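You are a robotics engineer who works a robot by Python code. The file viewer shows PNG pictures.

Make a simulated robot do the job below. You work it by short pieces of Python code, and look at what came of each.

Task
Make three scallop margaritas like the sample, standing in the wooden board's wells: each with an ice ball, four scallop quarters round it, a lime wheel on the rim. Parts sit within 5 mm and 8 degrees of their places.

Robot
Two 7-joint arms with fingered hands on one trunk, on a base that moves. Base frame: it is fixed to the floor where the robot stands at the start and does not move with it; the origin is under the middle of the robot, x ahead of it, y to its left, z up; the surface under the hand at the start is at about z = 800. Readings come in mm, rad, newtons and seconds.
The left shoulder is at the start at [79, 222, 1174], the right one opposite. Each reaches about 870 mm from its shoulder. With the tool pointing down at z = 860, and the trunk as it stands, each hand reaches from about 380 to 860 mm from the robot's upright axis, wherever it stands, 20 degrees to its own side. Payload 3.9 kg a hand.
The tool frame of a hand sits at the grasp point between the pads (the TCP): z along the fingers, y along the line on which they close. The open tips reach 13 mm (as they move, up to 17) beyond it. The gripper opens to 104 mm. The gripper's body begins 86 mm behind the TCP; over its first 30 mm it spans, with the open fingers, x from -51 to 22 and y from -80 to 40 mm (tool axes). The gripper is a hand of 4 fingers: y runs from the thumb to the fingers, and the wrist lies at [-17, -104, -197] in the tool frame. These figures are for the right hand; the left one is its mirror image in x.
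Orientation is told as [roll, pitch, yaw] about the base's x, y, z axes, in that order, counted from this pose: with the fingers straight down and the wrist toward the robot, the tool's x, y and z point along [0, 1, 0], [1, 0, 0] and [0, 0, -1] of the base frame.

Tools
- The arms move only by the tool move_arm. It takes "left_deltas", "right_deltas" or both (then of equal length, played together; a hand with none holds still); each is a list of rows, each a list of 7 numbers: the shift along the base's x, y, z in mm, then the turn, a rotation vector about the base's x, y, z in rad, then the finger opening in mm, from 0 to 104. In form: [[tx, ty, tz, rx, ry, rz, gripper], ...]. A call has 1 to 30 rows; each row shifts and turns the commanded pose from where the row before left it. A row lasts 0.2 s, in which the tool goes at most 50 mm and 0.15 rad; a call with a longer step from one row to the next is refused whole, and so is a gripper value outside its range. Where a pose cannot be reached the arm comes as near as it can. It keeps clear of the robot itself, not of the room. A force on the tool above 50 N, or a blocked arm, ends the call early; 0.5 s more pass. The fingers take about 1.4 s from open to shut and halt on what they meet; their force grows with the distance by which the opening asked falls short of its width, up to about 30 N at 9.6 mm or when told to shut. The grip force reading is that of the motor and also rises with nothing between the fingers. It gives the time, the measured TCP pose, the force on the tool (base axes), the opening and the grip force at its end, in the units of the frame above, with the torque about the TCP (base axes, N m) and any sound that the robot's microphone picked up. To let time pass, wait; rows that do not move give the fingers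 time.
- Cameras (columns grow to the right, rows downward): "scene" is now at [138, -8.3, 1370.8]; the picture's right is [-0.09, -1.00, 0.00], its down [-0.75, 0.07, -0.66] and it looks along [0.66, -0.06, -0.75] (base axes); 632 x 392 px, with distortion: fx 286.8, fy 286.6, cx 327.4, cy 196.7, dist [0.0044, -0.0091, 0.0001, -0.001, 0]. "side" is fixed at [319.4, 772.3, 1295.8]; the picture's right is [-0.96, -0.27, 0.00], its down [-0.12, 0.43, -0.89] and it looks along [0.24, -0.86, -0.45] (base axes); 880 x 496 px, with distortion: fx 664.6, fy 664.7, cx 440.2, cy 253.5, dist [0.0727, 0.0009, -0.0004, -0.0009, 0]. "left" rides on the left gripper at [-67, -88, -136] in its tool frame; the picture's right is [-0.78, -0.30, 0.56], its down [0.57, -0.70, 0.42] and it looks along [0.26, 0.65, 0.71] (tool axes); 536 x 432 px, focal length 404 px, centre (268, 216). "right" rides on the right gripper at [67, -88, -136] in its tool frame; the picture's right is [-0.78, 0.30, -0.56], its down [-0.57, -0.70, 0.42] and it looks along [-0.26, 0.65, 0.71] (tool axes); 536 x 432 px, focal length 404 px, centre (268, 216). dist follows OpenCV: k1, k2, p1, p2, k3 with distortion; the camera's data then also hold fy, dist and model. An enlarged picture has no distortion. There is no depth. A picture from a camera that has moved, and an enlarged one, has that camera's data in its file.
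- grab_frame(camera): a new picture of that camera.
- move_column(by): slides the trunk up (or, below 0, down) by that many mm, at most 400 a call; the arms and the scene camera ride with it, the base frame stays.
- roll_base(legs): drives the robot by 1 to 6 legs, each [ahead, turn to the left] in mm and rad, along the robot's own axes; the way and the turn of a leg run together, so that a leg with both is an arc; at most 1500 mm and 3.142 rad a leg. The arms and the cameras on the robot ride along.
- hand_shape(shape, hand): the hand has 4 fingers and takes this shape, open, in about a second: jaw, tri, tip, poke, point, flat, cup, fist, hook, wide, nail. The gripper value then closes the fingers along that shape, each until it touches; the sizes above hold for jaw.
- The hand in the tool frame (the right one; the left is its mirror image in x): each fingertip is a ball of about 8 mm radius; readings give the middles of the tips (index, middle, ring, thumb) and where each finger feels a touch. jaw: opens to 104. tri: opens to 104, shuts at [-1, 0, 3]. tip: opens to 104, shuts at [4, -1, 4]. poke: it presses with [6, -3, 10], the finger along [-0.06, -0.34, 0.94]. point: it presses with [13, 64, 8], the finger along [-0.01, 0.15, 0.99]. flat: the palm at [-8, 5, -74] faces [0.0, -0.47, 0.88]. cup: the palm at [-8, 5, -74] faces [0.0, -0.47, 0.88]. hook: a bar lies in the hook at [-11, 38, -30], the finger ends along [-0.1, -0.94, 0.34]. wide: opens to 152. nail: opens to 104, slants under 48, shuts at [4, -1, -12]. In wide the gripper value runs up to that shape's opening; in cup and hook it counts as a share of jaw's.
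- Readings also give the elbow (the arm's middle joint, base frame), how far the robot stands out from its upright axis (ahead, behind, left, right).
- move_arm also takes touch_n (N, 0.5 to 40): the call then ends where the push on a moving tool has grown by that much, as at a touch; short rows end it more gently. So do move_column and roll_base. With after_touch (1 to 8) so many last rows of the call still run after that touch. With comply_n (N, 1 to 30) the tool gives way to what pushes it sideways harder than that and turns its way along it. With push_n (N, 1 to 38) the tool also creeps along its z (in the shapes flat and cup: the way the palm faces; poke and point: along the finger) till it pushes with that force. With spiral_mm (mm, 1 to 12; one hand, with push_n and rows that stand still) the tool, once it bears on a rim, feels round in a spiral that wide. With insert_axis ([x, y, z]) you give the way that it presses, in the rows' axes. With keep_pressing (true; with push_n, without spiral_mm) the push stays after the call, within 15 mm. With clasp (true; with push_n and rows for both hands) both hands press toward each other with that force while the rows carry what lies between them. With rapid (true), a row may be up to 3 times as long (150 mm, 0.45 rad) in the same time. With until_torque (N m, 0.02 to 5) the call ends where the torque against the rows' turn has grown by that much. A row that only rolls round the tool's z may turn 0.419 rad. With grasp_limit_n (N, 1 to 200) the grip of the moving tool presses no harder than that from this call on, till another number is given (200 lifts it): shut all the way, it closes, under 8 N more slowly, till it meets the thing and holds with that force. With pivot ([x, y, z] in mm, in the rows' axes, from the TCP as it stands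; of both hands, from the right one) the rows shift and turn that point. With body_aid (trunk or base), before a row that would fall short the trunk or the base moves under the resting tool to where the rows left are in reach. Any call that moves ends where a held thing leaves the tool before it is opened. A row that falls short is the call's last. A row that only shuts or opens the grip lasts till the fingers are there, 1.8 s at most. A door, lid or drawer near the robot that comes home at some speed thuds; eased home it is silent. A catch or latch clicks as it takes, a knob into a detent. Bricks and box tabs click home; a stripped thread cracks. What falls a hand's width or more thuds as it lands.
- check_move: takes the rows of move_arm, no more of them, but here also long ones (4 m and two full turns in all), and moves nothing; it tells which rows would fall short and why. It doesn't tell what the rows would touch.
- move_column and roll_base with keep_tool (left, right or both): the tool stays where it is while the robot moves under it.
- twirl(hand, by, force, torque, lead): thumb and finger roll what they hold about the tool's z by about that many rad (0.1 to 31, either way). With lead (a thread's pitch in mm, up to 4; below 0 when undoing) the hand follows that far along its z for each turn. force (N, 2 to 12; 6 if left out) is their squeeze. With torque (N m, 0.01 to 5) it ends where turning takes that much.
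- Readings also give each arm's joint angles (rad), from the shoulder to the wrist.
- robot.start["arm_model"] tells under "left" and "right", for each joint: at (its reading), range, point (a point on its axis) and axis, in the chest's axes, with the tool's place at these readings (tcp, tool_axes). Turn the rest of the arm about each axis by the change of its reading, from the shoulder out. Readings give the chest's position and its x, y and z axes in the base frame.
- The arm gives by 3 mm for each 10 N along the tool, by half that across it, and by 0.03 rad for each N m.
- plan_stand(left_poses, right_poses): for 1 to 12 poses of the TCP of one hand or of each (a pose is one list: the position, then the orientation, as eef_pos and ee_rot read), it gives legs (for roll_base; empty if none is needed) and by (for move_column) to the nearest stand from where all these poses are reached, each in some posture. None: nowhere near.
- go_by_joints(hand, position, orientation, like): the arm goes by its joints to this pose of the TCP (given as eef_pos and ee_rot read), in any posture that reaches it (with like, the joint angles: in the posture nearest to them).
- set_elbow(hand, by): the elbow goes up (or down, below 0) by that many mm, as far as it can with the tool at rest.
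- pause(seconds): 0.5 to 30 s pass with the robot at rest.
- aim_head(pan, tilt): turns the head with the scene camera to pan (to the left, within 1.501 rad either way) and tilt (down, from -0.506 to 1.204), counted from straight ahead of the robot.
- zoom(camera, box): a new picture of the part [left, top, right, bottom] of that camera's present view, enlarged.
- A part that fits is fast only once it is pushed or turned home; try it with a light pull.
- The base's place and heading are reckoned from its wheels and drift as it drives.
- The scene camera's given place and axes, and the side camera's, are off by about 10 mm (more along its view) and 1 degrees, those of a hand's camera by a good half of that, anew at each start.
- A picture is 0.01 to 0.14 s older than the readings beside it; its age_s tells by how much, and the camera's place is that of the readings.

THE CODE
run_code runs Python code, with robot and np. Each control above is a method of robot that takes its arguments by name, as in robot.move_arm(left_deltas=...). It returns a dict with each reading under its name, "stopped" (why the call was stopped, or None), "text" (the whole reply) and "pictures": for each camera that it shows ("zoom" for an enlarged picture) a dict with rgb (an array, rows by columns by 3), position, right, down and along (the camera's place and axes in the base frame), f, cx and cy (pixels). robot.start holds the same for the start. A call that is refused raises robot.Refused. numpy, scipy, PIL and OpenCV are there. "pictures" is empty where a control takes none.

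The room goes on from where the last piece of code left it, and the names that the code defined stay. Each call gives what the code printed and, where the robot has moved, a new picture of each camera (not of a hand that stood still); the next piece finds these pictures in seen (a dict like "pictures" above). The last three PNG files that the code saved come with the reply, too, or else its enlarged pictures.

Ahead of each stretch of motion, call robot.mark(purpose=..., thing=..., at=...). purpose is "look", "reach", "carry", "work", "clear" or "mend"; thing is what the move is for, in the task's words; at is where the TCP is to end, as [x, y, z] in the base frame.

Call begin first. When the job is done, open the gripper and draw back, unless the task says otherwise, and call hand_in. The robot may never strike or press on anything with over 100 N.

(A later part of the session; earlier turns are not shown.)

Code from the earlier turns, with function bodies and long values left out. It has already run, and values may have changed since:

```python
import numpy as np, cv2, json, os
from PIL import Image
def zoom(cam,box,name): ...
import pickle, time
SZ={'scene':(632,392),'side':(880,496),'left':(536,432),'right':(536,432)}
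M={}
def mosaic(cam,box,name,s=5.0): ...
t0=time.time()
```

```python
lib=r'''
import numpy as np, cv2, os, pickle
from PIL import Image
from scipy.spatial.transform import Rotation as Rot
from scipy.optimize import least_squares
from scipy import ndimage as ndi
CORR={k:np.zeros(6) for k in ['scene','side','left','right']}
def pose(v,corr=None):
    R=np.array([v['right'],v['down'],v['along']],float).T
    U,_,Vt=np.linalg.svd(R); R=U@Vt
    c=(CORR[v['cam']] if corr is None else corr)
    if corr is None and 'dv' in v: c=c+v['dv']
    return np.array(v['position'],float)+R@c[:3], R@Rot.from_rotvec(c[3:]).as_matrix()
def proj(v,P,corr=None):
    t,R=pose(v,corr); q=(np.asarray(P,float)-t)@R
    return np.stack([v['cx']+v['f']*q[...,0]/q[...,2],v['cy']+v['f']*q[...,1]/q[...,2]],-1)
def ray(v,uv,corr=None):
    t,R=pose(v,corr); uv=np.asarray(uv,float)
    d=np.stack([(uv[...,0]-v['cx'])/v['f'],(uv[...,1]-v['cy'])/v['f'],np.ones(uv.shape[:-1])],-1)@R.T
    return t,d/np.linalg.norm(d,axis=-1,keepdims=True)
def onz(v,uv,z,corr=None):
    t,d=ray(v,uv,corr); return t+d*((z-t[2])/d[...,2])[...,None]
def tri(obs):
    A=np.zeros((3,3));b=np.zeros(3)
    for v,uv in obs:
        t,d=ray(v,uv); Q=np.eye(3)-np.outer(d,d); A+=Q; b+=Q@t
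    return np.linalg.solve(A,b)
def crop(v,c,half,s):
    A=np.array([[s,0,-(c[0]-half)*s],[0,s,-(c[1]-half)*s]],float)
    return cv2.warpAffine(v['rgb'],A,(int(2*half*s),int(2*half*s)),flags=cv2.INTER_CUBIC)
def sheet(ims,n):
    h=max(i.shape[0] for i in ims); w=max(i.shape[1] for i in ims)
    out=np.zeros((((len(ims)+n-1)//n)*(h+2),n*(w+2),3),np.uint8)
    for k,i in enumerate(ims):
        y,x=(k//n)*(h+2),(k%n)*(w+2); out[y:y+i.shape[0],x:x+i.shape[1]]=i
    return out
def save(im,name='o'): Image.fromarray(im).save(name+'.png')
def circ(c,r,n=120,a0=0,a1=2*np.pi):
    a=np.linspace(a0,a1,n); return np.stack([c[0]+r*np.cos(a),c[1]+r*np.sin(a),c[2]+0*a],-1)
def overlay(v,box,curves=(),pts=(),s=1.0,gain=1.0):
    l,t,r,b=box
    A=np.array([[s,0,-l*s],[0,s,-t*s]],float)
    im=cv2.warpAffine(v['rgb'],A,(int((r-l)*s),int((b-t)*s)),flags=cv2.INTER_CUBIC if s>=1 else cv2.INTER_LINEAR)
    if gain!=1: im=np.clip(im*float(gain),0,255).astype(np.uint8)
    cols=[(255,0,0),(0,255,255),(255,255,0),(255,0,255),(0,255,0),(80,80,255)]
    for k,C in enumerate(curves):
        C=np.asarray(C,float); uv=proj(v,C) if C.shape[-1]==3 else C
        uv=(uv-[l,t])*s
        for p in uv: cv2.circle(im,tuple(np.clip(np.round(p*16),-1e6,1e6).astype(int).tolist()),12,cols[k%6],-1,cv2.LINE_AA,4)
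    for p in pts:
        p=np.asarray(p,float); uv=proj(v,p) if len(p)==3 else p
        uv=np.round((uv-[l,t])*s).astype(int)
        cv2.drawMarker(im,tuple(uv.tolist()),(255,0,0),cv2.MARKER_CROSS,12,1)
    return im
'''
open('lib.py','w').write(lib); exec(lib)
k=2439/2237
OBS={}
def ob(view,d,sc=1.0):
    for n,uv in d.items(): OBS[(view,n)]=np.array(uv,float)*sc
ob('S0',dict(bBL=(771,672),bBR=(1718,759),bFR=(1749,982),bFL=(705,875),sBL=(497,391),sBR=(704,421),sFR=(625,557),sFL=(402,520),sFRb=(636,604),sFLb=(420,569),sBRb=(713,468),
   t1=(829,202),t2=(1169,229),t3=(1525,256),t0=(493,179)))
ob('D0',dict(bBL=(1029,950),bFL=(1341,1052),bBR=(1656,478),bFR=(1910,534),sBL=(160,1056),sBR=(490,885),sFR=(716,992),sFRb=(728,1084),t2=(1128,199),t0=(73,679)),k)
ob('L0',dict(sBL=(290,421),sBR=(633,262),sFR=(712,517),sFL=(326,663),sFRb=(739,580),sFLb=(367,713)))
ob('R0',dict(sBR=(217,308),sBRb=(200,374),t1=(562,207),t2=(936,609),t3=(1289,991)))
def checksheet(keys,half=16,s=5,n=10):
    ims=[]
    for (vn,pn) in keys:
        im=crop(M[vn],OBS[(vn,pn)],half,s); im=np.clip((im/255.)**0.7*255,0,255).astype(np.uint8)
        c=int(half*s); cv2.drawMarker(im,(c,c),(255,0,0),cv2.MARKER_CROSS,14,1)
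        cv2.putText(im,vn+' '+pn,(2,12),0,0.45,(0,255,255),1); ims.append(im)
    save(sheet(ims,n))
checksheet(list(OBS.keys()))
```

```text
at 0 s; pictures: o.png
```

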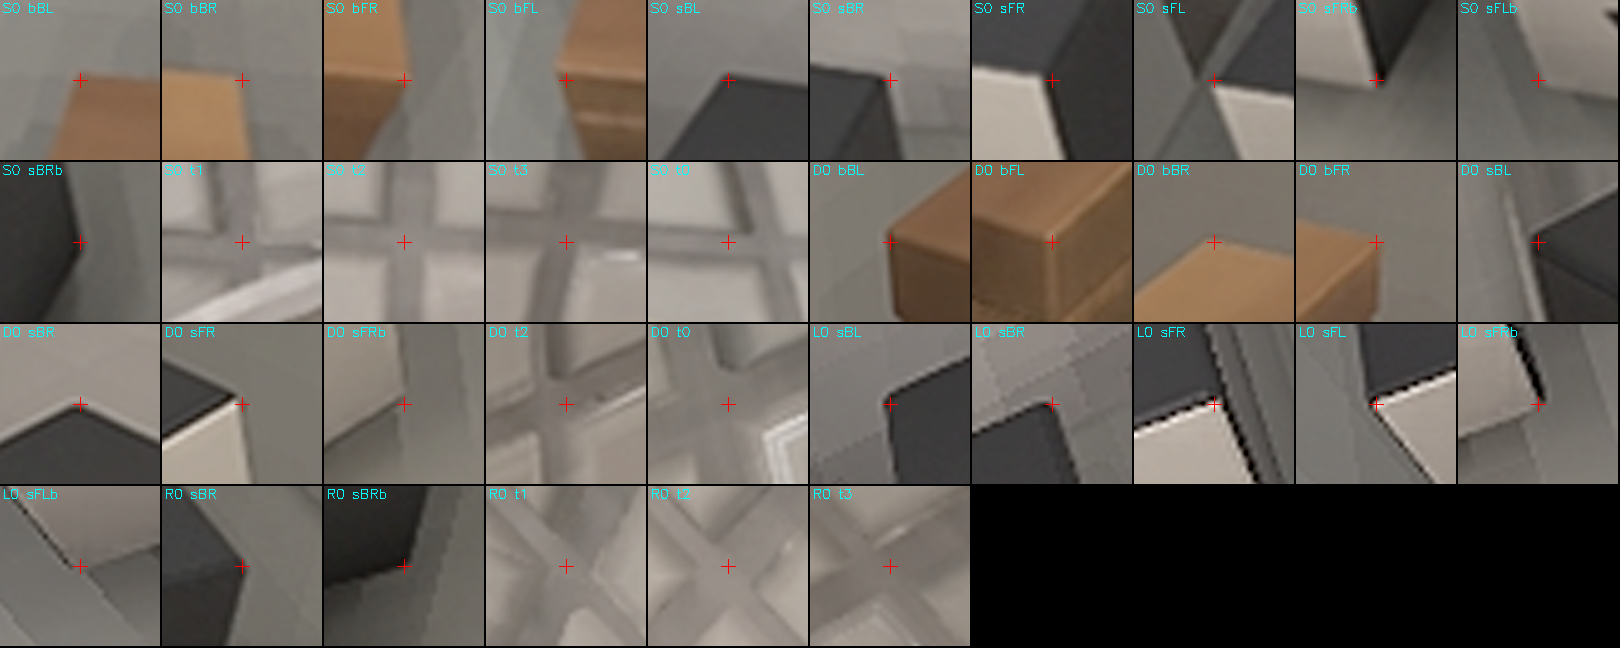

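```python
adj={('S0','bBL'):(-1.5,-1),('S0','bBR'):(-.5,-.5),('S0','bFR'):(1,-.5),('S0','bFL'):(-2,-2),('S0','sBL'):(-.5,-1.5),('S0','sBR'):(0,-1),('S0','sFR'):(-1.7,-.8),('S0','sFL'):(-.3,.5),('S0','sFRb'):(0,1.3),('S0','sFLb'):(2,1.5),('S0','sBRb'):(0,1),
('S0','t1'):(-1.5,1.5),('S0','t2'):(1,-1.5),('S0','t3'):(-.5,-1),('S0','t0'):(7,1),('D0','bBL'):(-.5,-2),('D0','bFL'):(-.5,-1),('D0','bBR'):(-1,-.5),('D0','bFR'):(.5,0),('D0','sBL'):(-1.5,-1),('D0','sFR'):(-1,-1.5),('D0','sFRb'):(0,-1),('D0','t2'):(-2,-1),('D0','t0'):(0,-1),
('L0','sBL'):(-1.5,-1),('L0','sBR'):(-.5,-1),('L0','sFR'):(1,-1),('L0','sFL'):(-1,0),('L0','sFRb'):(1,0),('L0','sFLb'):(-.5,1),('R0','sBR'):(.7,.3),('R0','sBRb'):(1,-.5),('R0','t1'):(-.5,0),('R0','t2'):(-1,0)}
for kk,d in adj.items(): OBS[kk]=OBS[kk]+d
lib2=r'''
def edge_pts(v,uv,w=8,pol=0,chan=None,sig=1.0,minq=1.0,closed=False):
    """search along normals of the image curve uv; pol=+1: brighter on the right-hand normal side"""
    im=v['rgb'].astype(np.float32); g=im.mean(2) if chan is None else im@np.array(chan,np.float32)
    uv=np.asarray(uv,float); T=np.gradient(uv,axis=0); T/=np.linalg.norm(T,axis=1,keepdims=True); N=np.stack([T[:,1],-T[:,0]],1)
    s=np.arange(-w-3,w+3.01,0.25); out=[]
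    for p,t,n in zip(uv,T,N):
        if not(4<p[0]<g.shape[1]-4 and 4<p[1]<g.shape[0]-4): continue
        q=p+s[:,None,None]*n+np.arange(-2,2.1)[None,:,None]*t
        pr=ndi.map_coordinates(g,[q[...,1],q[...,0]],order=1,mode='nearest').mean(1)
        d=ndi.gaussian_filter1d(pr,sig*4,order=1)*4
        d=np.abs(d) if pol==0 else d*pol
        d[:12]=-9; d[-12:]=-9
        i=np.argmax(d)
        if d[i]>minq and 12<i<len(s)-13: out.append(p+s[i]*n)
    return np.array(out).reshape(-1,2)
def circ_res(v,uv,c,r,corr=None):
    P=onz(v,uv,c[2],corr); a=np.arctan2(P[:,1]-c[1],P[:,0]-c[0])
    f=lambda a: proj(v,np.stack([c[0]+r*np.cos(a),c[1]+r*np.sin(a),c[2]+0*a],-1),corr)
    for it in range(2):
        q=f(a); T=(f(a+1e-3)-q)/1e-3; a=a+np.clip(((uv-q)*T).sum(1)/(T*T).sum(1),-.3,.3)
    q=f(a); T=f(a+1e-3)-q; T/=np.linalg.norm(T,axis=1,keepdims=True)
    return (uv-q)[:,0]*T[:,1]-(uv-q)[:,1]*T[:,0]
def sph_res(v,uv,c,r,corr=None):
    t,d=ray(v,uv,corr); e=np.asarray(c)-t; L=np.linalg.norm(e)
    return (np.arccos(np.clip(d@e/L,-1,1))-np.arcsin(r/L))*v['f']
def sph_curve(v,c,r,n=60):
    t,R=pose(v); e=np.asarray(c,float)-t; L=np.linalg.norm(e); e=e/L
    a=np.cross(e,[0,0,1.]); a/=np.linalg.norm(a); b=np.cross(e,a); th=np.linspace(0,2*np.pi,n)
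    rr=r*np.sqrt(1-(r/L)**2)
    return np.asarray(c)-e*r*r/L+rr*(np.cos(th)[:,None]*a+np.sin(th)[:,None]*b)
R0M=np.array([[0,1,0],[1,0,0],[0,0,-1.]]).T
def toolR(rpy): return Rot.from_euler('xyz',rpy).as_matrix()@R0M
def tips(r,h): return np.array(r[h+'_eef_pos'])+np.array(r[h+'_fingertips'])@toolR(r[h+'_ee_rot']).T
'''
open('lib2.py','w').write(lib2); exec(lib2)
names=sorted({n for _,n in OBS})
for n in names:
    o=[(M[v],uv) for (v,m),uv in OBS.items() if m==n]
    if len(o)>1:
        P=tri(o); print(n,P,[ (proj(v,P)-uv).round(1).tolist() for v,uv in o])
TL=tips(robot.start,'left'); TR=tips(robot.start,'right'); print(TL,TR)
a=overlay(M['D0'],(700,400,1700,720),[sph_curve(M['D0'],p,8) for p in TL])
b=overlay(M['S0'],(1250,0,1570,320),[sph_curve(M['S0'],p,8) for p in TR])
c=overlay(M['R0'],(1000,640,1320,960),[sph_curve(M['R0'],p,8) for p in TR],gain=1.5)
save(np.hstack([a,b,c]))
```

```text
bBL [663.42  71.27 823.88] [[-1.3, 23.6], [-25.5, -29.0]]
bBR [ 568.13 -322.27  825.16] [[-3.1, 36.2], [-27.4, -31.4]]
bFL [558.52  96.39 820.7 ] [[-2.0, 21.5], [-24.3, -23.4]]
bFR [ 463.06 -299.31  821.21] [[-1.9, 37.1], [-29.1, -27.2]]
sBL [854.98 203.36 840.69] [[9.5, 22.5], [-20.1, -40.4], [-15.3, 9.9]]
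sBR [816.71 100.62 840.5 ] [[5.7, 28.5], [-12.6, -36.8], [-13.6, 11.0], [8.1, -11.9]]
sBRb [785.57  91.24 847.84] [[11.5, 7.4], [-9.6, -21.9]]
sFL [739.62 229.45 868.81] [[-2.1, 3.9], [-0.6, -7.3]]
sFLb [741.91 229.54 837.29] [[-1.8, 3.0], [-0.2, -5.6]]
sFR [727.36 133.82 838.57] [[5.3, 23.7], [-19.1, -35.2], [-15.9, 6.0]]
sFRb [727.53 133.79 807.64] [[5.2, 22.9], [-19.6, -34.9], [-15.6, 6.4]]
t0 [874.81 183.23 941.84] [[2.2, 26.8], [-28.0, -42.3]]
t1 [790.99  22.96 979.1 ] [[14.7, 11.6], [-9.5, -32.8]]
t2 [ 701.15 -104.26 1007.46] [[3.7, 31.7], [-53.9, -71.3], [-45.1, 48.1]]
t3 [ 708.7  -239.28  993.28] [[-14.9, 7.4], [23.8, 7.7]]
[[ 595.21  269.46 1064.11]
 [ 595.39  293.46 1063.39]
 [ 596.16  317.46 1067.66]
 [ 476.4   281.74 1066.1 ]] [[ 602.38 -121.74 1121.75]
 [ 603.61 -145.24 1120.43]
 [ 602.83 -169.44 1124.01]
 [ 483.4  -134.76 1123.86]]
at 0 s; pictures: o.png
```

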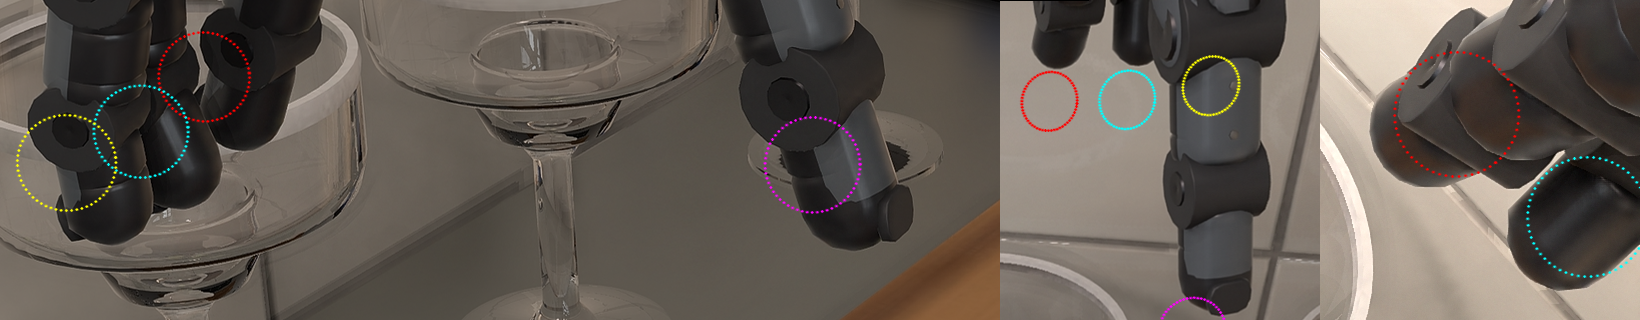

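```python
# general adjustment: variables in dict X, residual terms as closures
X={}   # name -> array
for n in names:
    o=[(M[v],uv) for (v,m),uv in OBS.items() if m==n]
    if len(o)>1: X[n]=tri(o)
for c in CORR: X['c_'+c]=np.zeros(6)
TERMS={}
def cview(X,vn):
    v=M[vn]; c=X['c_'+v['cam']]
    return c+X['dv_'+vn] if 'dv_'+vn in X else c
def T(name,keys,fn): TERMS[name]=(keys,fn)
def vkeys(vn): return ['c_'+M[vn]['cam']]+(['dv_'+vn] if 'dv_'+vn in X else [])
def add_pt(vn,n,uv,sig=1.5):
    uv=np.array(uv,float); T(('pt',vn,n),vkeys(vn)+[n],lambda X:(proj(M[vn],X[n][:3],cview(X,vn))-uv)/sig)
def add_known(vn,name,P,uv,sig_mm=0.7):
    uv=np.array(uv,float); P=np.array(P); s=sig_mm*M[vn]['f']/np.linalg.norm(P-M[vn]['position'])
    T(('kn',vn,name),vkeys(vn),lambda X:(proj(M[vn],P,cview(X,vn))-uv)/s)
for c,(sp,sr) in dict(scene=(10,.017),side=(10,.017),left=(5,.009),right=(5,.009)).items():
    T(('prior',c),['c_'+c],lambda X,c=c,sp=sp,sr=sr:X['c_'+c]/np.array([sp,sp,sp*1.5,sr,sr,sr]))
for (vn,n),uv in OBS.items():
    if n in X: add_pt(vn,n,uv,3 if n[0]=='t' else 1.2)
for i,uv in enumerate([(943,510),(880,567),(808,602),(1545,605)]): add_known('D0','tl%d'%i,TL[i],uv,1)
for i,uv in {0:(1309,41),1:(1389,37),3:(1461,281)}.items(): add_known('S0','tr%d'%i,TR[i],uv,1)
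for i,uv in {0:(1108,768),1:(1248,868)}.items(): add_known('R0','tr%d'%i,TR[i],uv,1)
X['zb']=np.array([825.]); X['zs']=np.array([835.]); X['zt']=np.array([803.])
T('flatb',['zb','bBL','bBR','bFL','bFR'],lambda X:np.array([X[n][2]-X['zb'][0] for n in ['bBL','bBR','bFL','bFR']])/.1)
T('flats',['zs','sBL','sBR','sFL','sFR'],lambda X:np.array([X[n][2]-X['zs'][0] for n in ['sBL','sBR','sFL','sFR']])/.1)
T('flatt',['zt','sBRb','sFLb','sFRb'],lambda X:np.array([X[n][2]-X['zt'][0] for n in ['sBRb','sFLb','sFRb']])/.2)
T('vert',['sBR','sFL','sFR','sBRb','sFLb','sFRb'],lambda X:np.concatenate([X[n][:2]-X[n+'b'][:2] for n in ['sBR','sFL','sFR']])/.3)
T('rectb',['bBL','bBR','bFL','bFR'],lambda X:np.r_[(X['bBL']+X['bFR']-X['bBR']-X['bFL'])[:2],np.linalg.norm(X['bBL']-X['bFR'])-np.linalg.norm(X['bBR']-X['bFL'])]/.2)
T('flattile',['t0','t1','t2','t3'],lambda X:np.array([X[n][2]-X['t1'][2] for n in ['t0','t2','t3']])/.5)
def solve(iters=15,verbose=True,show=()):
    keys=[k for k in X if any(k in t[0] for t in TERMS.values())]; idx={}; n=0
    for k_ in keys: idx[k_]=slice(n,n+len(X[k_])); n+=len(X[k_])
    for it in range(iters):
        H=np.eye(n)*1e-6; g=np.zeros(n); cost=0
        for tn,(ks,fn) in TERMS.items():
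            r=np.atleast_1d(fn(X)).ravel(); J=[]; ii=[]
            for k_ in dict.fromkeys(ks):
                for j in range(len(X[k_])):
                    e=1e-6 if (k_[:2]=='c_' or k_[:3]=='dv_') and j>2 else 1e-3
                    X[k_][j]+=e; J.append((np.atleast_1d(fn(X)).ravel()-r)/e); X[k_][j]-=e; ii.append(idx[k_].start+j)
            J=np.array(J).T; w=np.minimum(1,2.5/np.maximum(np.abs(r),1e-9)) if it>1 else np.ones(len(r))
            H[np.ix_(ii,ii)]+=J.T@(J*w[:,None]); g[ii]+=J.T@(w*r); cost+=(w*r*r).sum()
        d=-np.linalg.solve(H,g)
        for k_ in keys: X[k_]=X[k_]+d[idx[k_]]
        if it>2 and np.abs(d).max()<2e-3: break
    C=np.linalg.inv(H); global SD; SD={k_:np.sqrt(np.diag(C)[idx[k_]]) for k_ in keys}
    for c in CORR: CORR[c]=X['c_'+c].copy()
    for vn in M:
        if 'dv_'+vn in X: M[vn]['dv']=X['dv_'+vn].copy()
    if verbose:
        print('cost',cost,'it',it)
        for c in CORR: print(c,CORR[c][:3],np.degrees(CORR[c][3:]),'sd',SD['c_'+c][:3],np.degrees(SD['c_'+c][3:]))
        for k_ in show: print(k_,X[k_],SD.get(k_))
        bad=[(tn,np.abs(fn(X)).max().round(1)) for tn,(ks,fn) in TERMS.items() if np.abs(fn(X)).max()>2.5]; print('big',bad)
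solve(show=[k_ for k_ in X if k_[:2]!='c_'])
```

```text
cost 386.43289862000034 it 14
scene [ 0.87  0.71 18.6 ] [-0.73 -0.38  0.91] sd [2.57 2.01 3.15] [0.19 0.24 0.17]
side [ 6.2  -9.28 -0.82] [-0.26 -1.2  -0.17] sd [2.65 1.34 4.09] [0.1  0.23 0.16]
left [-2.17 -2.68  7.06] [-0.62 -0.42 -0.54] sd [2.97 2.69 2.31] [0.3  0.3  0.26]
right [ 3.54 -1.64  4.37] [ 0.05 -0.27  1.16] sd [1.4  1.42 3.27] [0.31 0.28 0.24]
bBL [670.37  71.5  818.66] [1.8  1.37 1.29]
bBR [ 576.39 -316.25  818.63] [2.95 1.69 1.3 ]
bFL [563.98  97.22 818.66] [1.68 1.49 1.29]
bFR [ 470.05 -290.48  818.64] [2.84 1.79 1.3 ]
sBL [865.75 206.92 832.92] [2.1  1.9  1.53]
sBR [829.29 103.64 832.91] [2.13 1.7  1.52]
sBRb [829.26 103.79 801.89] [2.16 1.73 1.59]
sFL [771.97 239.69 832.91] [1.75 1.86 1.52]
sFLb [771.98 239.66 801.87] [1.76 1.87 1.59]
sFR [735.68 136.68 832.91] [1.76 1.62 1.51]
sFRb [735.74 136.72 801.85] [1.78 1.63 1.57]
t0 [872.65 196.56 944.17] [2.81 2.77 1.82]
t1 [832.78  25.74 945.08] [2.71 1.61 1.84]
t2 [ 786.12 -118.28  948.63] [2.93 1.39 1.94]
t3 [ 752.72 -261.01  945.1 ] [3.25 2.07 1.89]
zb [818.65] [1.29]
zs [832.91] [1.52]
zt [801.87] [1.58]
big [(('pt', 'S0', 't1'), np.float64(3.2)), (('pt', 'S0', 't0'), np.float64(14.6)), (('pt', 'D0', 't2'), np.float64(75.3)), (('pt', 'R0', 't2'), np.float64(2.5)), ('flattile', np.float64(7.1))]
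at 0 s; pictures: none, as the robot has not moved
```

```python
for kk in [('pt','D0','t2'),('pt','D0','t0'),('pt','S0','t0')]: TERMS.pop(kk)
del X['t0']
T('flattile',['t1','t2','t3'],lambda X:np.array([X[n][2]-X['t1'][2] for n in ['t2','t3']])/.5)
solve(show=['zb','zs','zt','bBL','bFR'])
S0,D0,L0,R0=M['S0'],M['D0'],M['L0'],M['R0']
for i,(a,b) in enumerate([((892,784),(1305,898)),((1222,817),(1526,716)),((1565,850),(1705,568))]):
    print('well',onz(S0,a,X['zb'][0]),onz(D0,np.array(b)*k,X['zb'][0])); X['w%d'%i]=onz(S0,a,X['zb'][0])[:2]
for i,(a,b) in enumerate([((721,978),(1544,1034)),((885,999),(1653,932)),((1054,1021),(1751,840))]):
    X['ball%d'%i]=tri([(S0,a),(D0,np.array(b)*k)]); print('ball',X['ball%d'%i])
print('rim',tri([(S0,(902,272)),(R0,(507,385))]),tri([(S0,(1240,338)),(R0,(846,858)),(D0,np.array((1136,298))*k)]),tri([(S0,(472,196)),(D0,np.array((346,551))*k)]))
print('foot',onz(S0,[(927,527),(1219,591),(1601,627)],804),onz(D0,np.array([(833,829),(1159,673)])*k,804),onz(S0,(555,465),835))
print(onz(S0,[(800,790),(985,778),(852,530),(1001,528)],818.6))
save(np.hstack([overlay(R0,(560,620,1100,1180),s=1.5),overlay(D0,(1020,240,1460,800),s=1.5)]))
```

```text
cost 17.911072853374517 it 3
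scene [-5.34 -0.5  14.06] [-1.02  0.14  1.27] sd [2.63 2.03 3.17] [0.2  0.24 0.18]
side [ 0.34 -7.88 -2.22] [-0.16 -0.61 -0.03] sd [2.71 1.35 4.13] [0.1  0.24 0.16]
left [-2.64 -1.36  5.76] [-0.42 -0.2  -0.22] sd [3.   2.69 2.32] [0.3  0.3  0.27]
right [ 3.08 -1.06  3.66] [0.24 0.04 0.42] sd [1.41 1.43 3.26] [0.31 0.28 0.24]
zb [820.05] [1.33]
zs [833.47] [1.57]
zt [802.48] [1.63]
bBL [666.77  71.46 820.04] [1.84 1.41 1.33]
bFR [ 463.52 -289.69  820.05] [2.91 1.88 1.34]
big []
well [596.84  21.83 820.05] [597.57  22.88 820.05]
well [ 563.65 -109.09  820.05] [ 564.58 -108.5   820.05]
well [ 531.08 -240.21  820.05] [ 531.99 -239.25  820.05]
ball [504.47  88.31 829.62]
ball [487.95  28.74 829.77]
ball [471.47 -31.29 829.64]
rim [753.26  -1.35 956.84] [ 705.62 -132.16  946.04] [799.03 170.56 977.05]
foot [[ 768.32   -1.84  804.  ]
 [ 707.6  -133.71  804.  ]
 [ 663.3  -301.22  804.  ]] [[ 769.48   -1.49  804.  ]
 [ 708.31 -134.24  804.  ]] [799.08 170.34 835.  ]
[[599.43  59.51 818.6 ]
 [596.6  -16.28 818.6 ]
 [754.36  33.17 818.6 ]
 [747.04 -36.3  818.6 ]]
at 0 s; pictures: o.png
```

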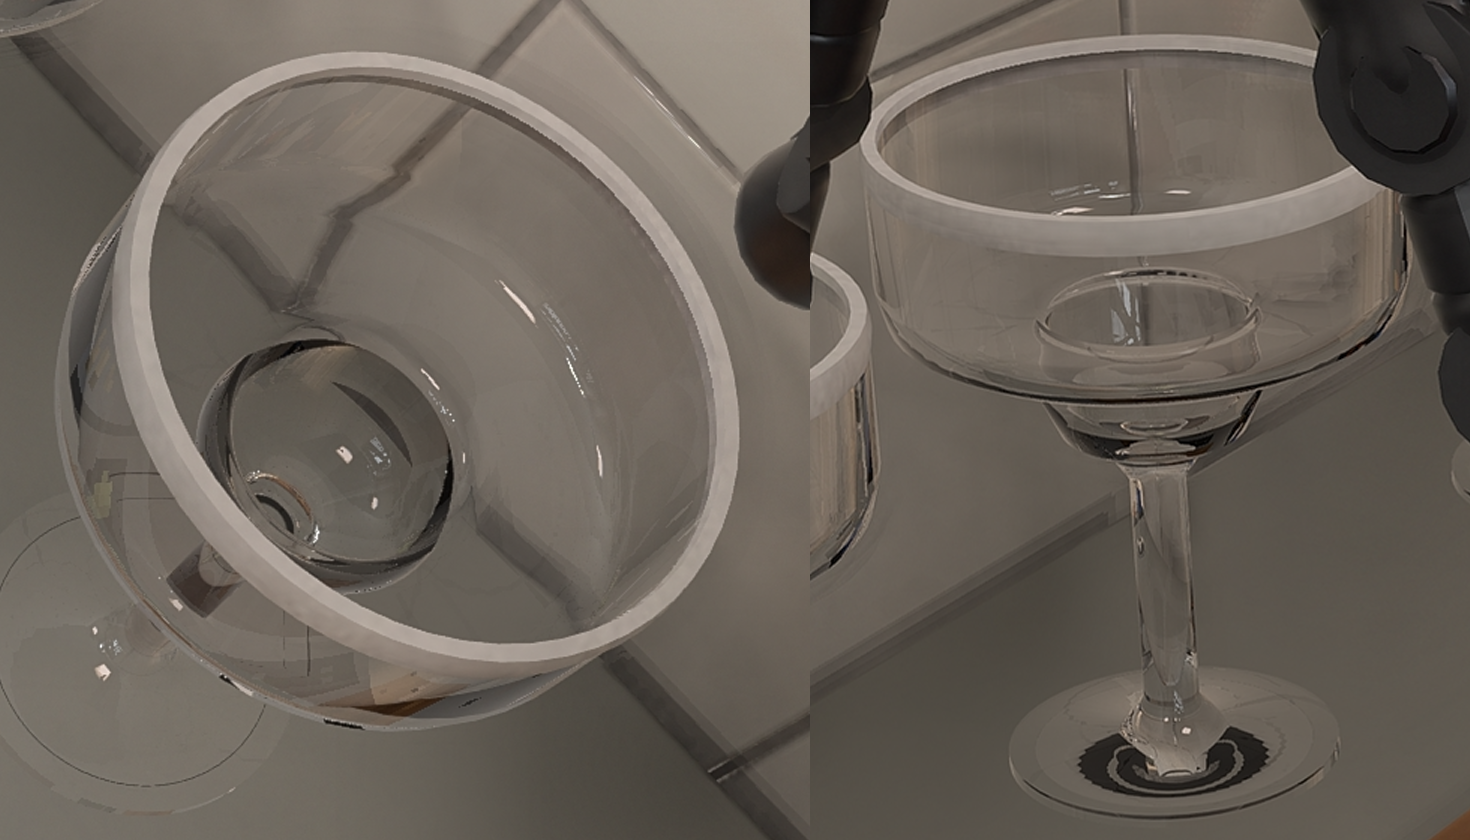

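```python
X['g0']=np.array([769,-1.5]); X['g1']=np.array([708,-134.]); X['g2']=np.array([663.3,-301.2]); X['gs']=np.array([800.,171.])
X['H']=np.array([143.]); X['Ri']=np.array([53.]); X['Rw']=np.array([38.]); X['Rb']=np.array([18.]); X['Rf']=np.array([36.]); X['Ro']=np.array([56.])
BASEZ={'g0':'zt','g1':'zt','g2':'zt','gs':'zs'}
def rimc(X,g): return np.r_[X[g][:2],X[BASEZ[g]][0]+X['H'][0]]
def show_rims():
    cs=[circ(rimc(X,g),X['Ri'][0]) for g in BASEZ]+[circ(np.r_[X[g],X[BASEZ[g]][0]+2],X['Rf'][0],60) for g in BASEZ]+[circ(np.r_[X['w%d'%i],X['zb']],X['Rw'][0],60) for i in range(3)]
    save(overlay(S0,(300,90,1900,950),cs,s=1.0),'a'); save(overlay(D0,(100,100,2100,1250),cs,s=.8),'b')
show_rims()
```

```text
at 0 s; pictures: a.png, b.png
```

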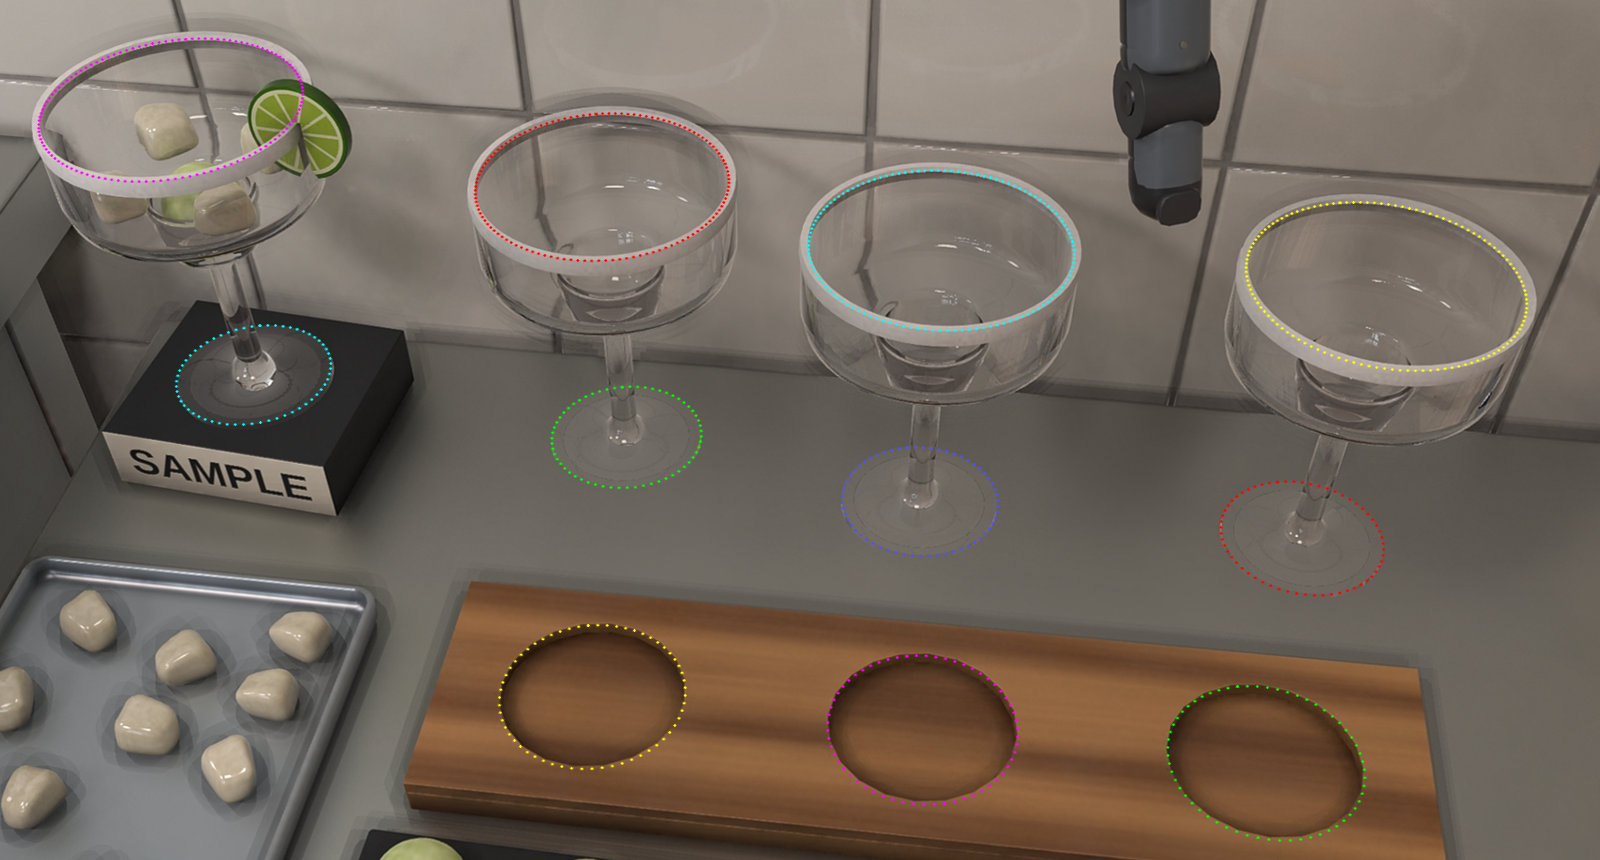

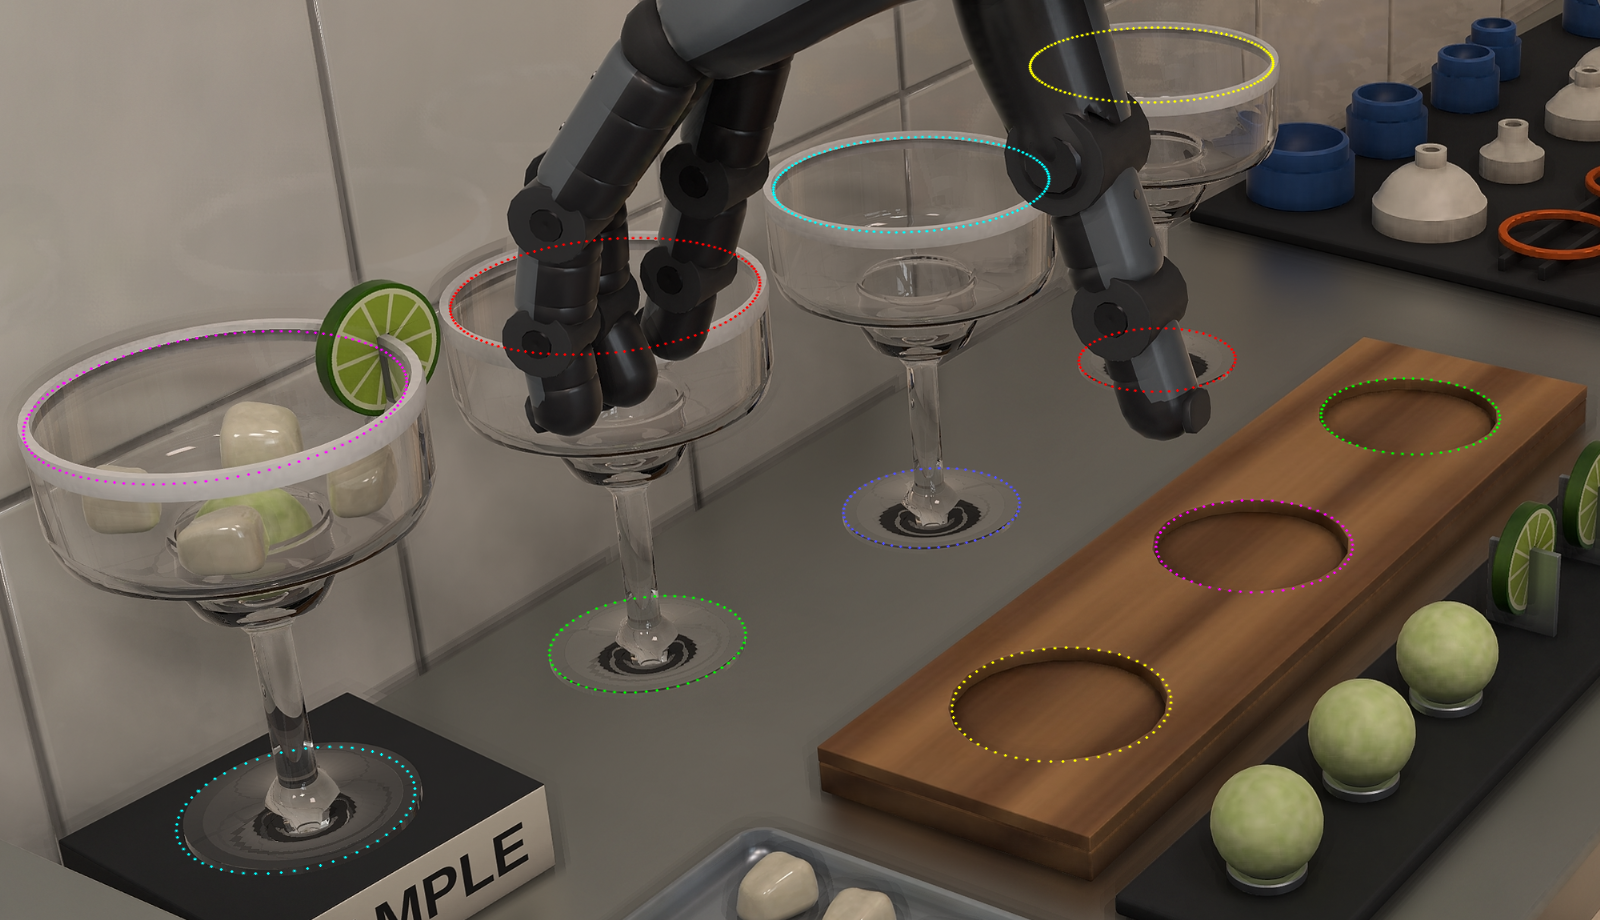

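```python
def ring_edges(v,C,out_bright,w=7,chan=None,minq=1.5):
    uv=proj(v,C) if C.shape[-1]==3 else C
    Tn=np.gradient(uv,axis=0); N=np.stack([Tn[:,1],-Tn[:,0]],1)
    sg=np.sign(((uv-uv.mean(0))*N).sum())
    return edge_pts(v,uv,w,int(sg*out_bright),chan,minq=minq)
def robust(res,s=1.0):
    return res/np.sqrt(1+(res/s)**2)
def add_circ(vn,name,keys,cf,rf,out_bright,w=7,n=80,chan=None,sig=1.0,minq=1.5,neff=10):
    v=M[vn]; E=ring_edges(v,circ(cf(X),rf(X),n),out_bright,w,chan,minq)
    if len(E)<10: return
    # drop outliers against a free fit
    c0=cf(X); s=least_squares(lambda p:np.r_[circ_res(v,E,np.r_[p[:2],c0[2]],p[2]),(p-np.r_[c0[:2],rf(X)])*.3],np.r_[c0[:2],rf(X)],loss='cauchy',f_scale=.7)
    E=E[np.abs(s.fun[:-3])<1.5]; sg=sig*np.sqrt(max(len(E)/neff,1))
    T(('circ',vn,name),vkeys(vn)+keys,lambda X:circ_res(v,E,cf(X),rf(X),cview(X,vn))/sg)
    return E
def add_rim(vn,g,w=7): return add_circ(vn,g,[g,BASEZ[g],'H','Ri'],lambda X:rimc(X,g),lambda X:X['Ri'][0],1,w)
def add_well(vn,i,w=7): return add_circ(vn,'w%d'%i,['w%d'%i,'zb','Rw'],lambda X:np.r_[X['w%d'%i],X['zb']],lambda X:X['Rw'][0],1,w,minq=1.0)
def add_ball(vn,n,w=7,sig=1.0):
    v=M[vn]; E=ring_edges(v,sph_curve(v,X[n],X['Rb'][0]),-1,w,chan=[0,1.5,-1.0]); 
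    s=least_squares(lambda p:np.r_[sph_res(v,E,p,X['Rb'][0]),(p-X[n])*.05],X[n],loss='cauchy',f_scale=.7); E=E[np.abs(s.fun[:-3])<1.5]
    T(('sph',vn,n),vkeys(vn)+[n,'Rb'],lambda X:sph_res(v,E,X[n],X['Rb'][0],cview(X,vn))/(sig*np.sqrt(len(E)/10)))
    return E
X['Ri'][0]=52.5
for rep in range(2):
    for vn,gs in dict(S0=['g0','g1','g2','gs'],D0=['g1','gs','g2'],R0=['g0','g1'],L0=['gs']).items():
        for g in gs: E=add_rim(vn,g,9 if rep==0 else 4); print(vn,g,len(E),end='; ')
    for vn,ws in dict(S0=[0,1,2],D0=[0,1,2],R0=[1]).items():
        for i in ws: E=add_well(vn,i,9 if rep==0 else 4); print(vn,i,len(E),end='; ')
    for vn in ['S0','D0']:
        for i in range(3): E=add_ball(vn,'ball%d'%i,9 if rep==0 else 4); print(vn,i,len(E),end='; ')
    solve(verbose=rep==1,show=['zb','zs','zt','H','Ri','Rw','Rb','g0','g1','g2','gs','w0','w1','w2','ball0','ball1','ball2','bBL','bBR','sBL','sBR'])
cs=[circ(rimc(X,g),X['Ri'][0]) for g in BASEZ]+[circ(np.r_[X[g],X[BASEZ[g]][0]+2],35.5,60) for g in BASEZ]
save(np.hstack([overlay(D0,(100,430,700,930),cs,s=1.6),overlay(L0,(30,0,630,500),cs,s=1.6)]),'a')
save(overlay(S0,(320,100,680,380),[],s=4),'b')
```

```text
S0 g0 57; S0 g1 60; S0 g2 57; S0 gs 52; D0 g1 49; D0 gs 31; D0 g2 39; R0 g0 55; R0 g1 57; L0 gs 41; S0 0 80; S0 1 80; S0 2 80; D0 0 73; D0 1 77; D0 2 74; R0 1 79; S0 0 49; S0 1 52; S0 2 53; D0 0 45; D0 1 45; D0 2 45; S0 g0 65; S0 g1 67; S0 g2 66; S0 gs 50; D0 g1 56; D0 gs 57; D0 g2 38; R0 g0 66; R0 g1 66; L0 gs 50; S0 0 80; S0 1 80; S0 2 80; D0 0 74; D0 1 76; D0 2 74; R0 1 79; S0 0 52; S0 1 52; S0 2 53; D0 0 46; D0 1 45; D0 2 46; cost 162.51518441982233 it 3
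scene [-10.81   3.15  14.8 ] [-0.57  0.67  1.43] sd [1.72 1.21 2.69] [0.09 0.13 0.11]
side [-2.19 -1.85  2.1 ] [ 0.3  -0.45  0.6 ] sd [1.58 0.76 3.61] [0.05 0.13 0.09]
left [-4.1  -4.44 10.61] [-0.13  0.3  -0.08] sd [1.72 1.49 1.45] [0.16 0.13 0.16]
right [ 2.38 -1.36  2.5 ] [0.17 0.44 0.53] sd [0.88 0.68 2.13] [0.14 0.13 0.11]
zb [822.37] [0.78]
zs [836.81] [0.9]
zt [805.5] [0.94]
H [144.06] [0.52]
Ri [51.6] [0.17]
Rw [37.68] [0.12]
Rb [17.86] [0.07]
g0 [767.29  -3.92] [1.07 0.89]
g1 [ 706.09 -134.69] [1.32 0.71]
g2 [ 661.27 -301.88] [1.75 0.88]
gs [797.4 167.5] [0.83 1.26]
w0 [598.6   20.52] [1.22 0.98]
w1 [ 565.05 -109.9 ] [1.5  0.82]
w2 [ 531.46 -240.49] [1.8  0.84]
ball0 [506.2   87.61 830.95] [1.3  1.21 0.73]
ball1 [489.3   28.18 831.06] [1.41 1.1  0.73]
ball2 [472.43 -31.32 831.09] [1.53 1.02 0.74]
bBL [667.61  69.49 822.39] [1.09 1.07 0.78]
bBR [ 568.11 -316.76  822.42] [1.93 0.93 0.78]
sBL [863.62 200.04 836.8 ] [0.98 1.44 0.9 ]
sBR [826.12  98.11 836.82] [1.03 1.2  0.9 ]
big []
at 0 s; pictures: a.png, b.png
```

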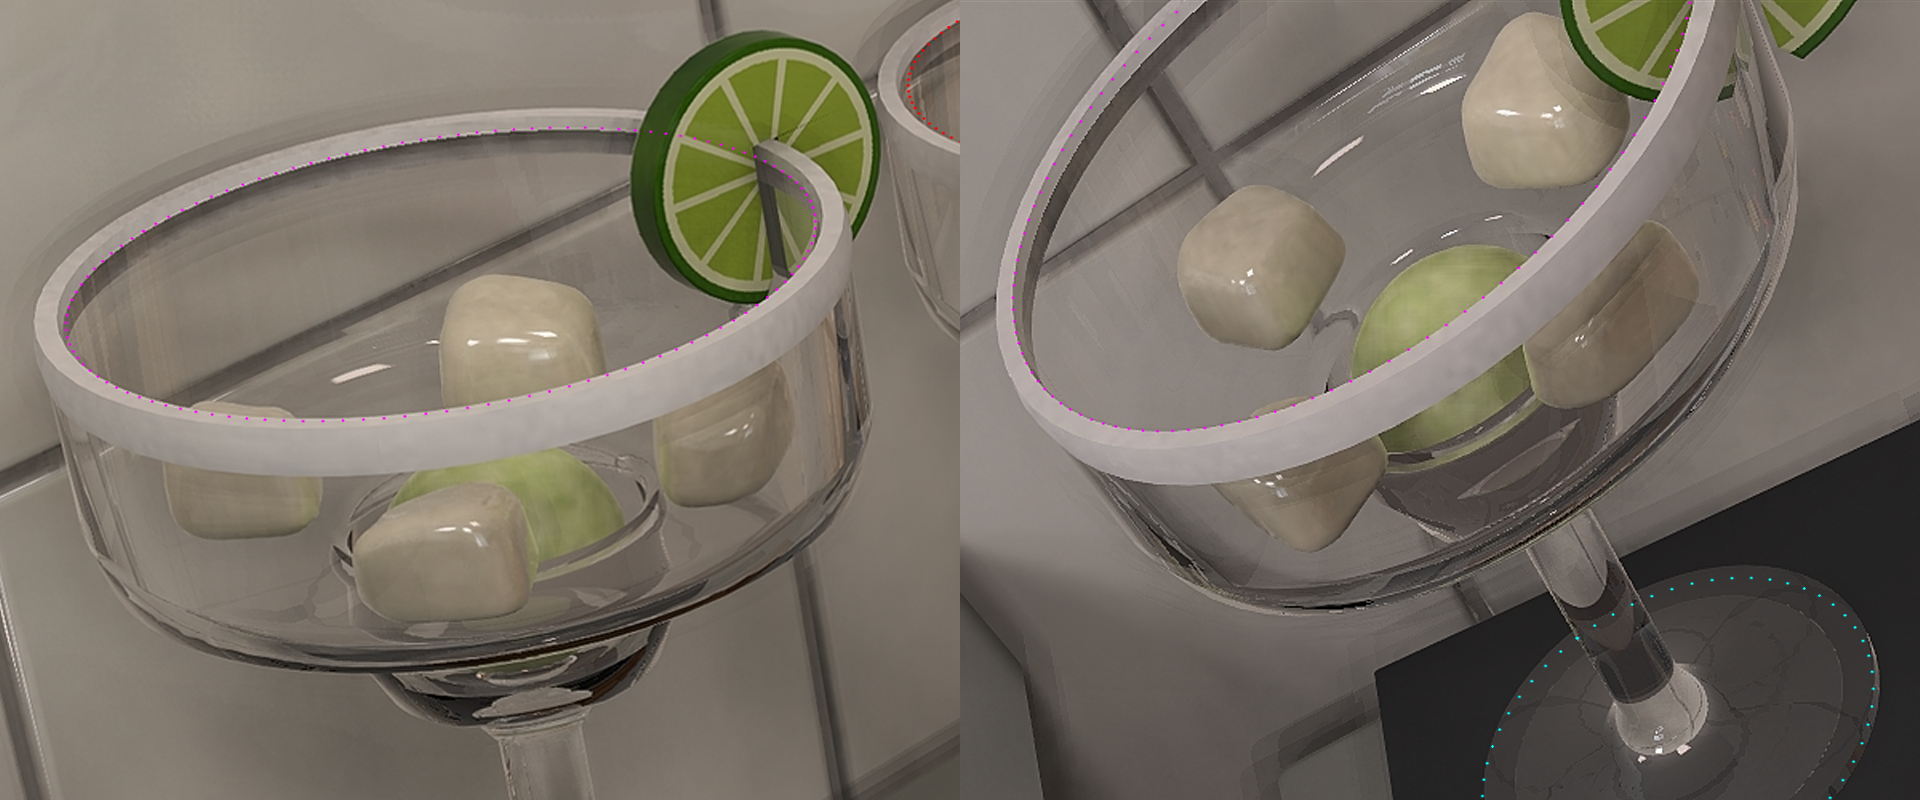

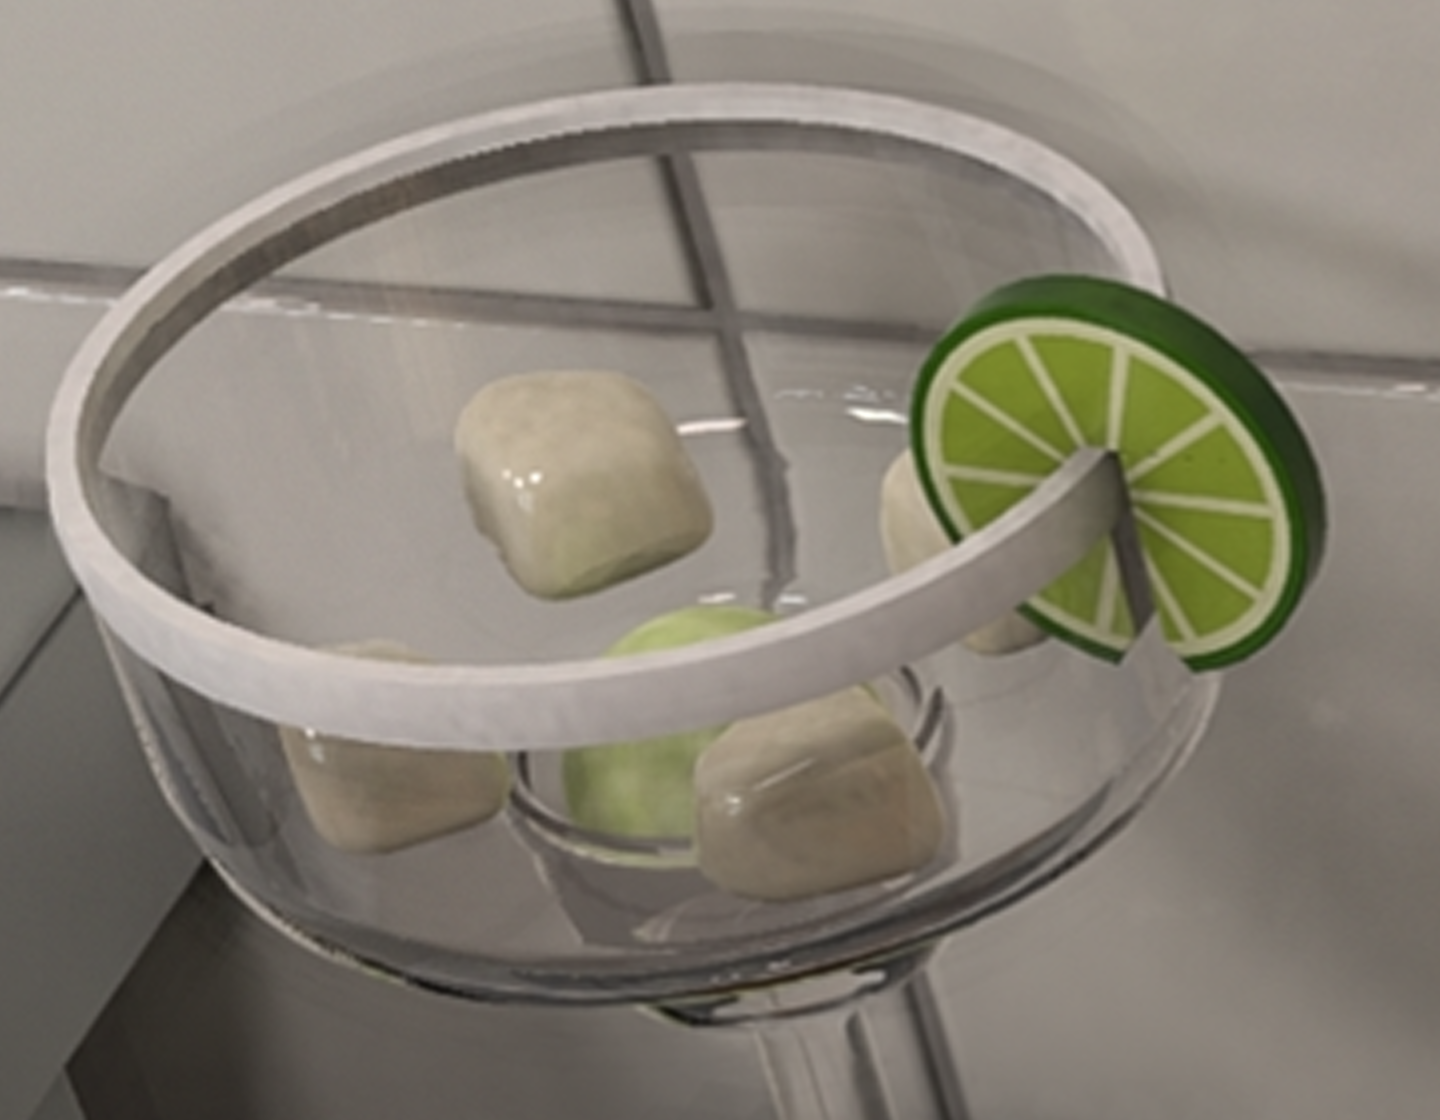

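```python
for kk in [t for t in TERMS if t[0]=='circ' and t[2][0]=='g']: TERMS.pop(kk)
# rim edges: (radius,height over foot), side (+1 far, -1 near), outside brighter?
X['eA']=np.array([55.5,144.]); X['eB']=np.array([52.,144.]); X['eC']=np.array([51.6,143.]); X['eD']=np.array([55.8,138.])
EDG={'eA':(1,-1),'eB':(-1,1),'eC':(1,1),'eD':(-1,-1)}
def add_rim(vn,g,w=5,half=1.15,sig=1.0,edges='ABCD'):
    v=M[vn]; t,_=pose(v); az=np.arctan2(X[g][1]-t[1],X[g][0]-t[0]); cnt=[]
    for e,(side,br) in EDG.items():
        if e[1] not in edges: continue
        cf=lambda X,e=e:np.r_[X[g][:2],X[BASEZ[g]][0]+X[e][1]]
        a=az+(0 if side>0 else np.pi); C=circ(cf(X),X[e][0],50,a-half,a+half); uv=proj(v,C)
        Tn=np.gradient(uv,axis=0); N=np.stack([Tn[:,1],-Tn[:,0]],1); sg=np.sign(((uv-proj(v,cf(X)))*N).sum())
        E=edge_pts(v,uv,w,int(sg*br),minq=1.5)
        TERMS.pop(('circ',vn,g+e),None)
        if len(E)<12: cnt.append(0); continue
        c0=cf(X); s=least_squares(lambda p:np.r_[circ_res(v,E,np.r_[p,c0[2]],X[e][0]),(p-c0[:2])*.3],c0[:2],loss='cauchy',f_scale=.7)
        E=E[np.abs(s.fun[:-2])<1.2]; cnt.append(len(E))
        if len(E)<12: continue
        sgm=sig*np.sqrt(len(E)/4)
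        T(('circ',vn,g+e),vkeys(vn)+[g,BASEZ[g],e],lambda X,E=E,cf=cf,e=e,sgm=sgm:circ_res(v,E,cf(X),X[e][0],cview(X,vn))/sgm)
    return cnt
T('rimprior',list(EDG),lambda X:np.r_[X['eA']-[55.5,144],X['eB']-[52,144],X['eC']-[51.6,143],X['eD']-[55.8,138]]/5)
for rep in range(3):
    for vn,gs in dict(S0=['g0','g1','g2','gs'],D0=['g1','gs','g2'],R0=['g0','g1'],L0=['gs']).items():
        for g in gs:
            c=add_rim(vn,g,6 if rep==0 else 3)
            if rep==2: print(vn,g,c,end='; ')
    solve(verbose=rep==2,show=['zb','zs','zt','eA','eB','eC','eD','Rw','Rb','g0','g1','g2','gs','w0','w1','w2','ball0','ball1','ball2','bBL','bBR','sBL','sBR','t1','t2','t3'])
```

```text
S0 g0 [50, 50, 47, 32]; S0 g1 [50, 50, 49, 37]; S0 g2 [50, 50, 49, 48]; S0 gs [50, 45, 50, 32]; D0 g1 [43, 45, 43, 36]; D0 gs [41, 50, 40, 48]; D0 g2 [32, 28, 33, 29]; R0 g0 [50, 50, 50, 36]; R0 g1 [50, 50, 50, 42]; L0 gs [20, 47, 22, 44]; cost 46.67560860347896 it 3
scene [-7.49  0.47 13.8 ] [-0.93  0.33  1.35] sd [1.65 1.17 2.67] [0.09 0.12 0.11]
side [-0.79 -6.65 -1.42] [-0.07 -0.52  0.12] sd [1.56 0.85 3.57] [0.05 0.13 0.1 ]
left [-3.32 -2.4   5.54] [-0.41 -0.08 -0.11] sd [1.72 1.45 1.43] [0.16 0.13 0.16]
right [ 3.06 -1.47  2.9 ] [0.17 0.15 0.41] sd [0.82 0.63 2.12] [0.13 0.12 0.11]
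zb [820.57] [0.78]
zs [834.25] [0.9]
zt [802.68] [0.95]
eA [ 55.9  145.35] [0.32 0.52]
eB [ 52.84 145.39] [0.24 0.53]
eC [ 52.53 143.08] [0.31 0.52]
eD [ 56.05 138.1 ] [0.25 0.52]
Rw [37.72] [0.12]
Rb [17.92] [0.07]
g0 [768.58  -2.15] [1.06 0.87]
g1 [ 707.55 -133.98] [1.31 0.67]
g2 [ 662.65 -301.77] [1.72 0.81]
gs [798.38 168.79] [0.82 1.24]
w0 [597.78  21.55] [1.21 0.96]
w1 [ 564.53 -109.25] [1.48 0.78]
w2 [ 531.34 -240.08] [1.78 0.79]
ball0 [504.68  88.43 830.37] [1.3  1.19 0.73]
ball1 [487.99  28.75 830.41] [1.41 1.08 0.73]
ball2 [471.32 -30.97 830.37] [1.52 1.   0.73]
bBL [666.61  70.99 820.57] [1.08 1.05 0.79]
bBR [ 568.38 -316.38  820.58] [1.9  0.87 0.79]
sBL [863.06 203.34 834.24] [0.94 1.42 0.91]
sBR [825.93 100.49 834.23] [0.99 1.16 0.91]
t1 [849.27  28.34 931.28] [3.92 1.39 2.95]
t2 [ 810.04 -122.26  931.29] [3.76 1.19 2.97]
t3 [ 770.02 -273.06  931.26] [3.59 2.11 2.97]
big []
at 0 s; pictures: none, as the robot has not moved
```

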